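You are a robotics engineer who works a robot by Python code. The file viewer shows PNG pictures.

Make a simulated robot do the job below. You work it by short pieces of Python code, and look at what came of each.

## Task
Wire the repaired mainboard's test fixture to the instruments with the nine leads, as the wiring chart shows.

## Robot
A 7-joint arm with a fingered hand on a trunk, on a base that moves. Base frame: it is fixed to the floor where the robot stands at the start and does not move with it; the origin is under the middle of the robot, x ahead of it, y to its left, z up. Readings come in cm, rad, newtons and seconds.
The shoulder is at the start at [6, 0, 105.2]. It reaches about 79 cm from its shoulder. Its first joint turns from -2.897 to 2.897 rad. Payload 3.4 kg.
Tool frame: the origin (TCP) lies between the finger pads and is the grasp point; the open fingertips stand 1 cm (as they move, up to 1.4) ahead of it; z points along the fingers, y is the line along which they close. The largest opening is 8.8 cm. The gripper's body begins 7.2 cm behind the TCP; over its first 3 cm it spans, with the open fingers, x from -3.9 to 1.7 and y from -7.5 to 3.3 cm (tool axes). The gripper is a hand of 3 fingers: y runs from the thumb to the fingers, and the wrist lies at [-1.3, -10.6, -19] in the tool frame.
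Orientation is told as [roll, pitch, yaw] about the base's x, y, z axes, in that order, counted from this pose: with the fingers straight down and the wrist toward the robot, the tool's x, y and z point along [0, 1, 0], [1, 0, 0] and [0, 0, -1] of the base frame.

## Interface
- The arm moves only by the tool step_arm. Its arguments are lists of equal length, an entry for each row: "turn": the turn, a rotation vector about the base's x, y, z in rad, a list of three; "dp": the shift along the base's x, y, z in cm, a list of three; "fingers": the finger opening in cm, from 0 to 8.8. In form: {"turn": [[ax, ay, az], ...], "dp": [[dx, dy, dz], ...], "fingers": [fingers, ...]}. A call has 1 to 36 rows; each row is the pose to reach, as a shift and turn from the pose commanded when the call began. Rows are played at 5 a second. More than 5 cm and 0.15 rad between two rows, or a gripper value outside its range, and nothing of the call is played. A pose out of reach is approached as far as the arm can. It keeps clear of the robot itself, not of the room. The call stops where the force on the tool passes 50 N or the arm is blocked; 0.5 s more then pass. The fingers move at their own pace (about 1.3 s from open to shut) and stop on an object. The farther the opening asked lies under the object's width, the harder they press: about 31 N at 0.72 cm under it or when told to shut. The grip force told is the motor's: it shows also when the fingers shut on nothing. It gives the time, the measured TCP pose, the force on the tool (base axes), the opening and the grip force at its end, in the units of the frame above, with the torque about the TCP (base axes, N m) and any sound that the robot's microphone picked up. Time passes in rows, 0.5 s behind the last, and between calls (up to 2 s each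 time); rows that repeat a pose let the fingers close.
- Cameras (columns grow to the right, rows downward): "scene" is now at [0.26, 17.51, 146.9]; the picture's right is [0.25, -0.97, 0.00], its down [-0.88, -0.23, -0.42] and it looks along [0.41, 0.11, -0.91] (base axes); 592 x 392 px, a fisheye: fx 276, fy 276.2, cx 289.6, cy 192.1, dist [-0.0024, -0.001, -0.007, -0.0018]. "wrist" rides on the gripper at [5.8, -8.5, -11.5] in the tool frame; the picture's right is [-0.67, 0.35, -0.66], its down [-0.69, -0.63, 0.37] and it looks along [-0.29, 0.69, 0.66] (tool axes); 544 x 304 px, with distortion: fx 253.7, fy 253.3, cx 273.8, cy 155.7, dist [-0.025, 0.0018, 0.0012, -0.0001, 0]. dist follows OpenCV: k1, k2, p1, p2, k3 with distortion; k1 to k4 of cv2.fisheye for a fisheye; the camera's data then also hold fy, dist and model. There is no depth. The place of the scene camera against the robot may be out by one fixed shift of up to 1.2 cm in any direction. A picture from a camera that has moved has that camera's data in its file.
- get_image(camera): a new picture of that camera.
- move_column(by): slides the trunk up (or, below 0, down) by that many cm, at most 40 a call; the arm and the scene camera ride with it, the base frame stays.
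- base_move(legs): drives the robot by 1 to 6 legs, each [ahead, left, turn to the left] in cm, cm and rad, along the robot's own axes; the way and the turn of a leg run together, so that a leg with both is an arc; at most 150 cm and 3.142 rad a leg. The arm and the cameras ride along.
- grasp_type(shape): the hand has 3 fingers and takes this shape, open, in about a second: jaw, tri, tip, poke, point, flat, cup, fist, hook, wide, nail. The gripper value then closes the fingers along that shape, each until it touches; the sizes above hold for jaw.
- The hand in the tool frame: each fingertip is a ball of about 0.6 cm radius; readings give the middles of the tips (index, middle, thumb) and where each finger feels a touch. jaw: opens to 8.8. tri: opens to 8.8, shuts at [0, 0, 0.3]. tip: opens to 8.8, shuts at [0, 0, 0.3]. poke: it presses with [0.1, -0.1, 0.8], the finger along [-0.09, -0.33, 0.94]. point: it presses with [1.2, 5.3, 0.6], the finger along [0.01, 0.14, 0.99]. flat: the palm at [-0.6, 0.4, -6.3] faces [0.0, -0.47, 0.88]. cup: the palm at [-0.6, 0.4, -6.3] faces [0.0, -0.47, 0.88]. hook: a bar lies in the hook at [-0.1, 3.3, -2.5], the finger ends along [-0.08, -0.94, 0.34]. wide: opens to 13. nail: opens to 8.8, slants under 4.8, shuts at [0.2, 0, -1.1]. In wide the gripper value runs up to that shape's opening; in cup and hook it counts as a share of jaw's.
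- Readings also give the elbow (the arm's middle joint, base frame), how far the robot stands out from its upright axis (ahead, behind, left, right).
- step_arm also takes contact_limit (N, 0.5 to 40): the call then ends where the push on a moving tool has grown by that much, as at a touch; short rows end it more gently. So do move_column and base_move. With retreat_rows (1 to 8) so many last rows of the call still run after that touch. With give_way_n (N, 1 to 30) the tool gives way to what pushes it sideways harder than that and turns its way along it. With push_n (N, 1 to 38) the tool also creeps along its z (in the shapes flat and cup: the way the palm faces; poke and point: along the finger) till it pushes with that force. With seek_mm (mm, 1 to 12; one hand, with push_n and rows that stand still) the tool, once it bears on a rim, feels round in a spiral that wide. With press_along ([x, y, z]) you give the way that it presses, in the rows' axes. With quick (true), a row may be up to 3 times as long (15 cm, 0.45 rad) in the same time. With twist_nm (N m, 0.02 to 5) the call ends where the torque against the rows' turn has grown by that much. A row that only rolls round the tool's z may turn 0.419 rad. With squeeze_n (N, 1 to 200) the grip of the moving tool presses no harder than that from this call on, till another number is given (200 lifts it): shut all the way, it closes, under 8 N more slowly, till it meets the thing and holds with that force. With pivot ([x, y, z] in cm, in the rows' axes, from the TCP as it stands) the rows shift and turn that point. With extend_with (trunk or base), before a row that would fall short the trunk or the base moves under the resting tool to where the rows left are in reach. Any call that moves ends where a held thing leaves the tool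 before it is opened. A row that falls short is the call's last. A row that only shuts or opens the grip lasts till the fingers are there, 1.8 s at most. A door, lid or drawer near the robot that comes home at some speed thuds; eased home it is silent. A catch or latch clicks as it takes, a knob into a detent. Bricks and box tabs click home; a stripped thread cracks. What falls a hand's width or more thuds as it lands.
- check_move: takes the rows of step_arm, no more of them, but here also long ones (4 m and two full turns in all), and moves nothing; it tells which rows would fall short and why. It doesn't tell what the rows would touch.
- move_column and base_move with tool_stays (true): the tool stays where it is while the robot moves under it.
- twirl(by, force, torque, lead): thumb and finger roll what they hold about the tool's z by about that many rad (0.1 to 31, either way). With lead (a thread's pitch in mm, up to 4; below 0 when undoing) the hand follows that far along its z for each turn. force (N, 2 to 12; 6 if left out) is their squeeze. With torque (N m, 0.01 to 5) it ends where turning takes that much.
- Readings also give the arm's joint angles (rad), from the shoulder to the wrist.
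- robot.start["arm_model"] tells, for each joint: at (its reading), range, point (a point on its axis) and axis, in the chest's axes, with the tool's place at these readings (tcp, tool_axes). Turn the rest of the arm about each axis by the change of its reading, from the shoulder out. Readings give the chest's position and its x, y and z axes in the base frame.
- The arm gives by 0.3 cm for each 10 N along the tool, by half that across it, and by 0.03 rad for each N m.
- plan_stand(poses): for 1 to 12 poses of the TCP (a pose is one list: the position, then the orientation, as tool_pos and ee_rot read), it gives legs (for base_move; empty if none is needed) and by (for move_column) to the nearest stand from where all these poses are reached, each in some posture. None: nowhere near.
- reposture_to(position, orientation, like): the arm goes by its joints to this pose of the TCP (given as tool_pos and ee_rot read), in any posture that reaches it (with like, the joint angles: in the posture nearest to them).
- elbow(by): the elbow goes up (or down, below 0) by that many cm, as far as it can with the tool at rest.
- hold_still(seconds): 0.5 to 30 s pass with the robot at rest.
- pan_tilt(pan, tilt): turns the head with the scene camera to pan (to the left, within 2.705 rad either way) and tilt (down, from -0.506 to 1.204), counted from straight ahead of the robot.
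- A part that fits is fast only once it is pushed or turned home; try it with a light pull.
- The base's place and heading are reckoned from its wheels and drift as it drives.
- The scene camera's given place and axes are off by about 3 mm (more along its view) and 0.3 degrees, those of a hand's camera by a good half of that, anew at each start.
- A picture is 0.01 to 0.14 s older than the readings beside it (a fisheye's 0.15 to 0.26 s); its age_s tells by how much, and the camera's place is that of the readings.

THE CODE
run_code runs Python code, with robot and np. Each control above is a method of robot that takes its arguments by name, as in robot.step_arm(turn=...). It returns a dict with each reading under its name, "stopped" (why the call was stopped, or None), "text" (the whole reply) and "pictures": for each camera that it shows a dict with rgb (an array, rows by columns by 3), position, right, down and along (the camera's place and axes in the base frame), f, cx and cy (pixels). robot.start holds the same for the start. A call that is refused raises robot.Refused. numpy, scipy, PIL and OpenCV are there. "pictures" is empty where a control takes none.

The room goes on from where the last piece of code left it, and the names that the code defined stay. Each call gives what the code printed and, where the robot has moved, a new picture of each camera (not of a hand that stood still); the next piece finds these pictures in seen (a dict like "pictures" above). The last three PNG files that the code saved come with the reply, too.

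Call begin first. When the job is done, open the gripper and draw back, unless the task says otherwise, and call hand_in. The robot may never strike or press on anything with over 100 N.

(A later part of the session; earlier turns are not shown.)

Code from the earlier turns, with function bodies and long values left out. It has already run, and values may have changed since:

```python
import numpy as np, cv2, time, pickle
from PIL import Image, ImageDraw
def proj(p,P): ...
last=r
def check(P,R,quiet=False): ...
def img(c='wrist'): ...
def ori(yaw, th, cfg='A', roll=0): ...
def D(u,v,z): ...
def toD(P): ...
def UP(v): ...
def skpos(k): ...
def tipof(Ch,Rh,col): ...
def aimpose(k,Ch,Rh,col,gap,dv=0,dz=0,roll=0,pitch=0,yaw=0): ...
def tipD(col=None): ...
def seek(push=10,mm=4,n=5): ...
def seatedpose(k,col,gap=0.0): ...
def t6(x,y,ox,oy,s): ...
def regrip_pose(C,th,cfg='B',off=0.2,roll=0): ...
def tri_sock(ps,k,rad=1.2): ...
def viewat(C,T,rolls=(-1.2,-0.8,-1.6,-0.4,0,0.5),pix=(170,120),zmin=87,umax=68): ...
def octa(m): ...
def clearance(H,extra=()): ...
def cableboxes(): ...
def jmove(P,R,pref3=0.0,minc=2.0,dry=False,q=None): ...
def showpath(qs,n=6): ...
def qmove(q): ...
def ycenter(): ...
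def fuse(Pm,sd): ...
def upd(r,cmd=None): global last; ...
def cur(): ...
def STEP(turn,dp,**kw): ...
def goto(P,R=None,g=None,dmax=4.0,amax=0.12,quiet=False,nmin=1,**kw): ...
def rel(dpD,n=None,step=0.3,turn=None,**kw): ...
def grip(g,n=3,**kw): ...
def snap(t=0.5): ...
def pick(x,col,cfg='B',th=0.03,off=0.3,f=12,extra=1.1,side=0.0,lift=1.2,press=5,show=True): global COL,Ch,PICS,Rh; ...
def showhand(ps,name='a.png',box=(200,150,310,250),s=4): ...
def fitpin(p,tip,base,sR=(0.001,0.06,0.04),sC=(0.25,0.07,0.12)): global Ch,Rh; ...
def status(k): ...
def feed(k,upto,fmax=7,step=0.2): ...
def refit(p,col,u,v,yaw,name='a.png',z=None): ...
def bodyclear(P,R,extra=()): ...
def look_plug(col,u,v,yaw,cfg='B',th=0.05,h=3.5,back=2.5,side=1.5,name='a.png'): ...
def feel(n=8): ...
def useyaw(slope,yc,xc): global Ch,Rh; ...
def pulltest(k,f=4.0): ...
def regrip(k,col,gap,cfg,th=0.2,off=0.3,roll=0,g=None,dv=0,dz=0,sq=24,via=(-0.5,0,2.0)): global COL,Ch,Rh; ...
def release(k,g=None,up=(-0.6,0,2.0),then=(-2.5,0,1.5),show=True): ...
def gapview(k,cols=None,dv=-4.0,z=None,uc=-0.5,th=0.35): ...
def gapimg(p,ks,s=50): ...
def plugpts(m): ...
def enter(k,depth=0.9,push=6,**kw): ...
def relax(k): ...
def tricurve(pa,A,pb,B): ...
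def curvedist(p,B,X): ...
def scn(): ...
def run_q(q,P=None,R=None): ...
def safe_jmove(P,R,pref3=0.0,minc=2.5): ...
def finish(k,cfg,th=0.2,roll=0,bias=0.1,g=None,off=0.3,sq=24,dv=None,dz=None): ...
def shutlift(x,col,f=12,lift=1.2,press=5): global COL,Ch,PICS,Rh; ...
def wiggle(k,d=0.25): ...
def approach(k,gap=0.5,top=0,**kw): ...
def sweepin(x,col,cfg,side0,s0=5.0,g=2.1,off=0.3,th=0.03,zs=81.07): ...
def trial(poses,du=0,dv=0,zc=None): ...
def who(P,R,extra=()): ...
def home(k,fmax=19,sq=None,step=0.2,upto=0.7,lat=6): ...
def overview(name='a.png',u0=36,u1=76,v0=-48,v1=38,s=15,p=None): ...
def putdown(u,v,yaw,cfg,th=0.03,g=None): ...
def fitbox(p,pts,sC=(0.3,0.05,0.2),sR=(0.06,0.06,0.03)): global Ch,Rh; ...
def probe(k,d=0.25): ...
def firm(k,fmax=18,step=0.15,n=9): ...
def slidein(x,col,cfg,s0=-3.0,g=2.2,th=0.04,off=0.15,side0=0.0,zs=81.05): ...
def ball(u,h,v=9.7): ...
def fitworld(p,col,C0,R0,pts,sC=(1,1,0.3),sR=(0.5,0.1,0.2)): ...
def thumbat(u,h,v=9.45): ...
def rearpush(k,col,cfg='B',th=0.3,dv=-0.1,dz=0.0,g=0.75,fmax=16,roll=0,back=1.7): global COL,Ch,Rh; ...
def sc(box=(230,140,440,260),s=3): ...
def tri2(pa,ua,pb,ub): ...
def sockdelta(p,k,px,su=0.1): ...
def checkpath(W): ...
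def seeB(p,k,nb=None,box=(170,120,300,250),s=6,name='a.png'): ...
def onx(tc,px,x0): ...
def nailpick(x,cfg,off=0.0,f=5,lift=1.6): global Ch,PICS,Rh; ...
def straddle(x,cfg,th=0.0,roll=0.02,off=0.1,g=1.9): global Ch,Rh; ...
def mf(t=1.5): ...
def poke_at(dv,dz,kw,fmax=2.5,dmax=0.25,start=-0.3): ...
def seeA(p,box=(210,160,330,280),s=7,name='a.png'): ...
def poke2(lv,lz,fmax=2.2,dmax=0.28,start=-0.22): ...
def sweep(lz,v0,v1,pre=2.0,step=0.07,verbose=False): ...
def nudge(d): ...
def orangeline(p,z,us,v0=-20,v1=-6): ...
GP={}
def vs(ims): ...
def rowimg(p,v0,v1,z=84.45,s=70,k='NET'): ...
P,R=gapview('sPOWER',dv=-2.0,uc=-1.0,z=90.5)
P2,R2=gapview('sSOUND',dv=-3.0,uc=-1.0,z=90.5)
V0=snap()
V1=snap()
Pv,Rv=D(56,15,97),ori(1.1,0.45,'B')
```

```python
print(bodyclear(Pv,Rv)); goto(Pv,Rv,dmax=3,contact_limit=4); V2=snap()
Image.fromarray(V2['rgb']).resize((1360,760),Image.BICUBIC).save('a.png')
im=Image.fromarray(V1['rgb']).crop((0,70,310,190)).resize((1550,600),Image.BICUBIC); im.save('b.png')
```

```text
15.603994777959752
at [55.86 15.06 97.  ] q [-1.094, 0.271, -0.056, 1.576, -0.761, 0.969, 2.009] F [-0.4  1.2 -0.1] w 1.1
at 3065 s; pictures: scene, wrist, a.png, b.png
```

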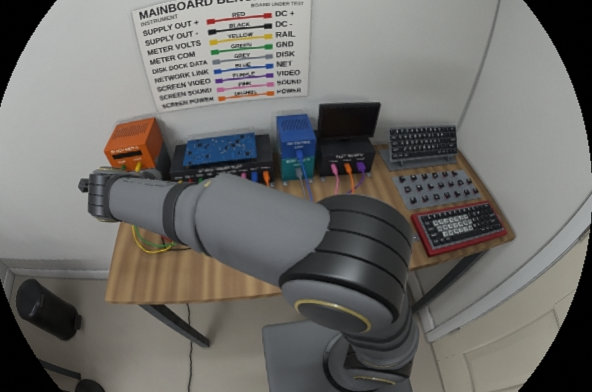

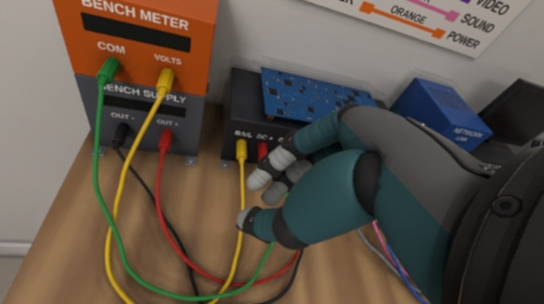

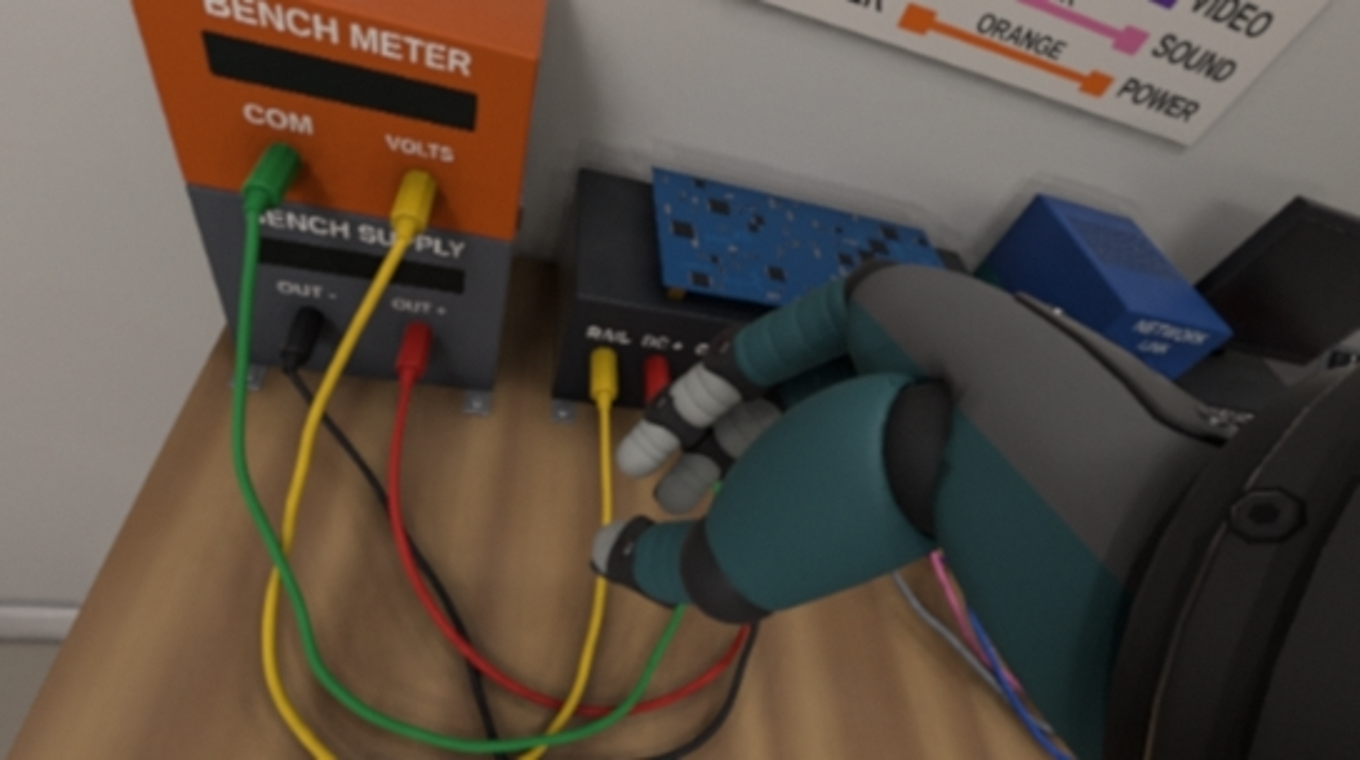

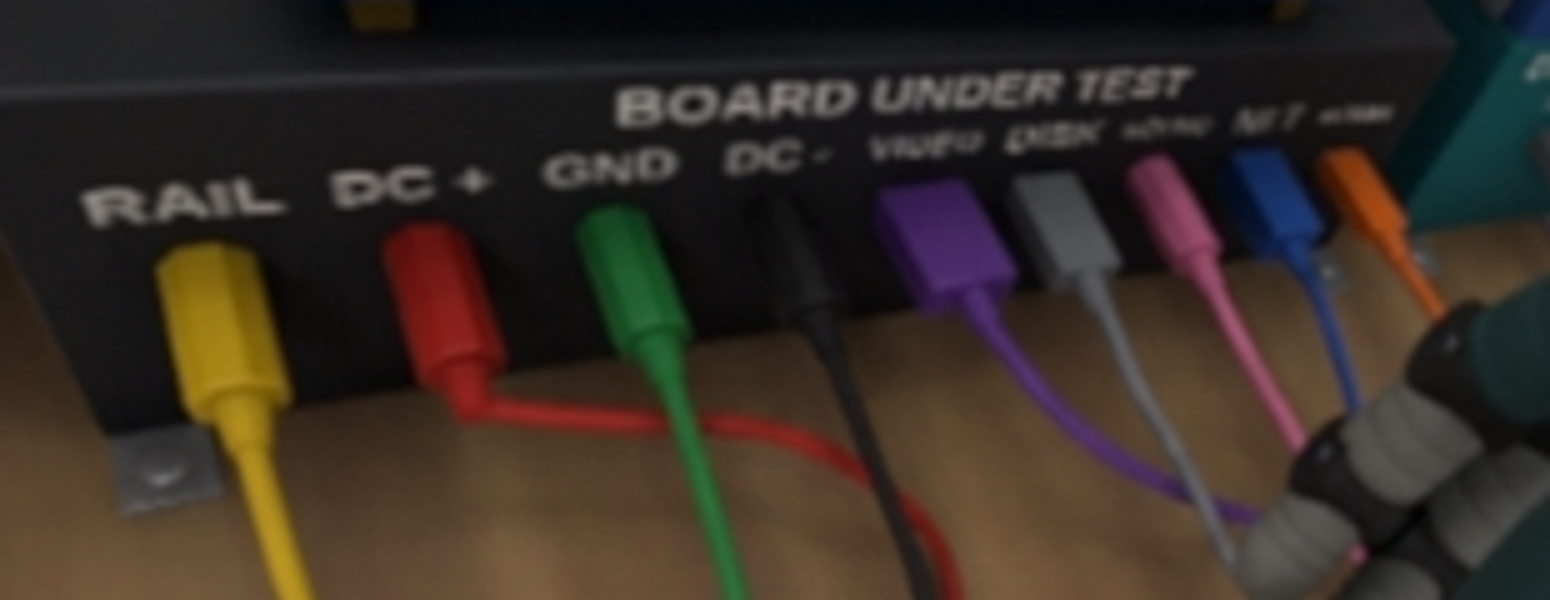

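```python
goto(D(52,5,105),ori(1.0,0.3,'B'),dmax=3,contact_limit=5); grip(8.0,6)
r=upd(robot.base_move(legs=[[-22.0,0,0]])); print(r['stopped'],toD(cur()[0]))
Pe,Re=D(36,-42,104),ori(-1.57,0.0,'A'); checkpath([(D(40,-20,105),ori(1.3,0.1,'B')),(Pe,Re)])
goto(D(40,-20,105),ori(1.3,0.1,'B'),dmax=3,contact_limit=5); goto(Pe,Re,dmax=3,contact_limit=5)
upd(robot.hold_still(seconds=5)); print(last.get('heard'),last['gripper_width'])
ps=img('scene'); c=proj(ps,D(72,-6,92))[0].astype(int); print(c)
Image.fromarray(ps['rgb']).crop((max(c[0]-130,0),max(c[1]-110,0),c[0]+190,c[1]+130)).resize((1440,1080),Image.BICUBIC).save('a.png')
```

```text
at [ 52.     4.81 104.93] q [-1.066, -0.037, -0.049, 1.655, -0.682, 1.302, 1.799] F [0.2 0.1 0.8] w 1.1
None [ 30.222   4.755 104.88 ]
9 every row is in reach
fingertips at the last pose, as now bent (base frame): [[60.5, -30.8, 103.7], [60.7, -32.2, 103.7], [51.5, -32.9, 103.8]]
at [ 40.3  -20.2  104.98] q [-0.899, -0.246, -0.642, 1.773, -0.445, 0.976, 0.665] F [-0.5 -0.9 -0.1] w 7.85
at [ 35.72 -41.88 104.01] q [-1.012, -0.579, -1.175, 1.703, -0.415, 1.042, -0.19] F [ 1.  -0.3  0. ] w 7.85
None 7.85
[241 112]
at 3101 s; pictures: scene, wrist, a.png
```

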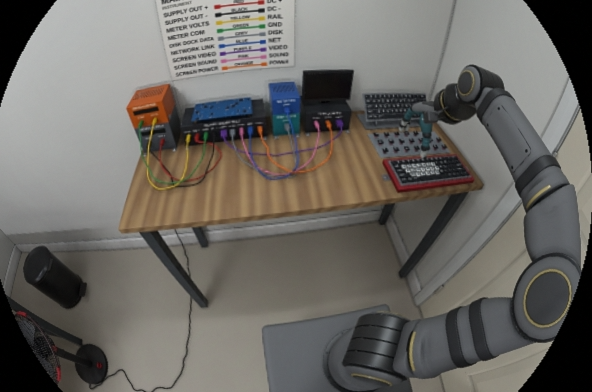

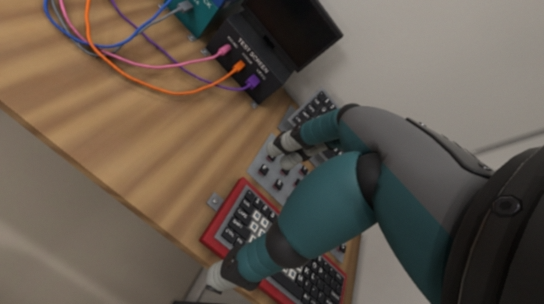

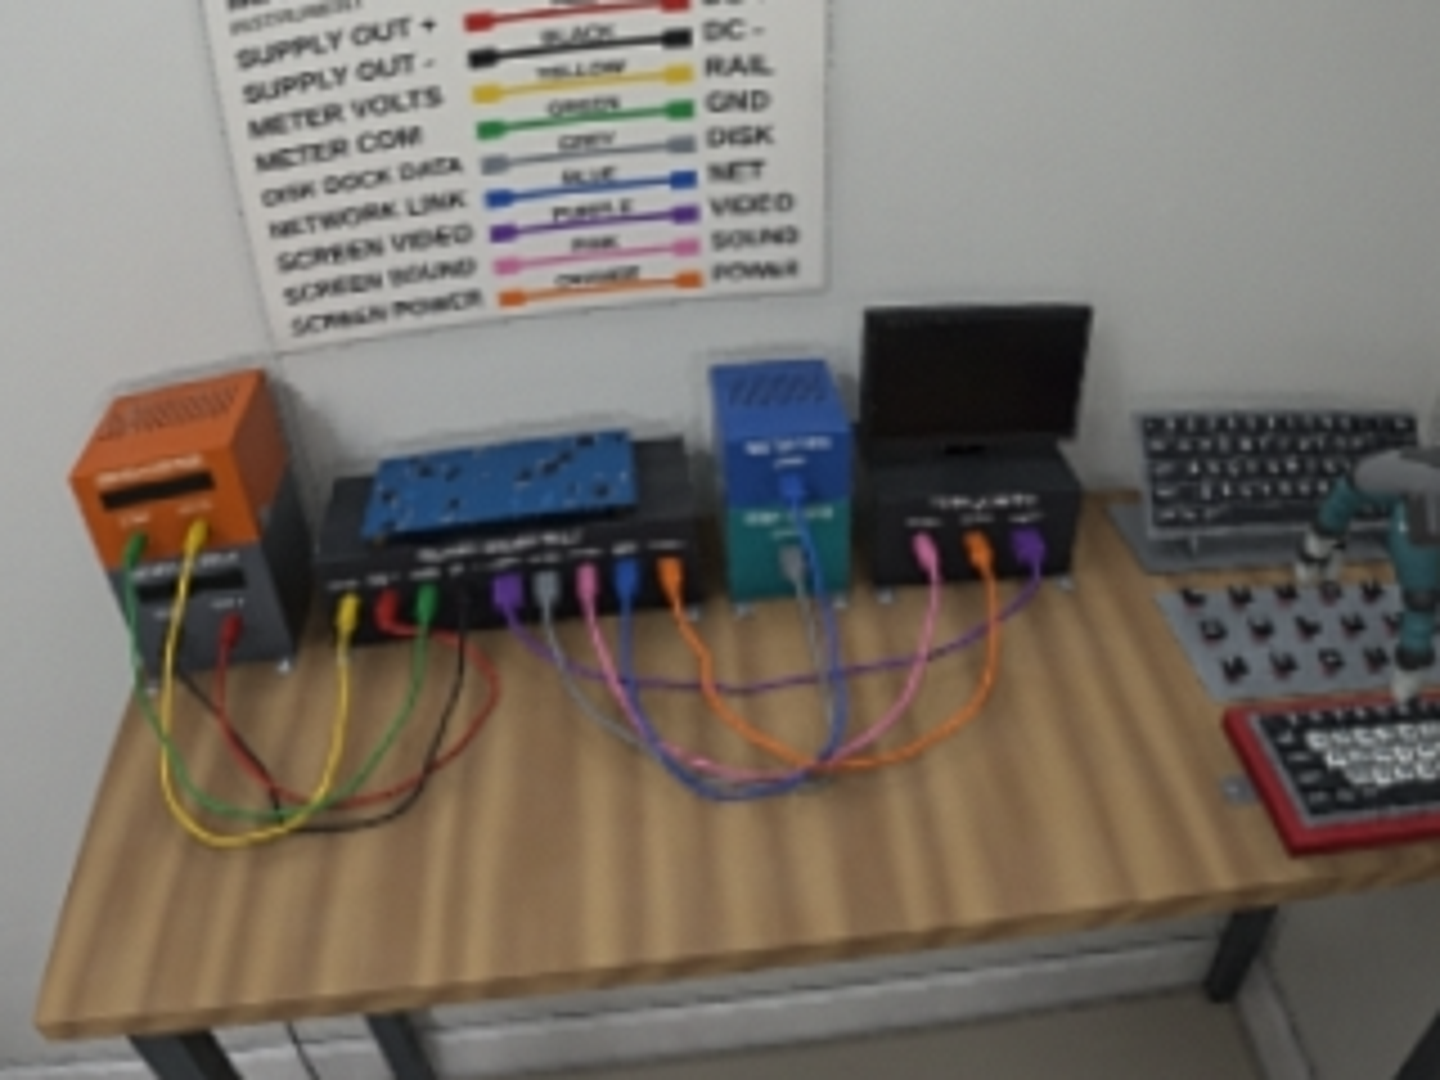

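Request:
hand_in()

```text
Handed in.
```

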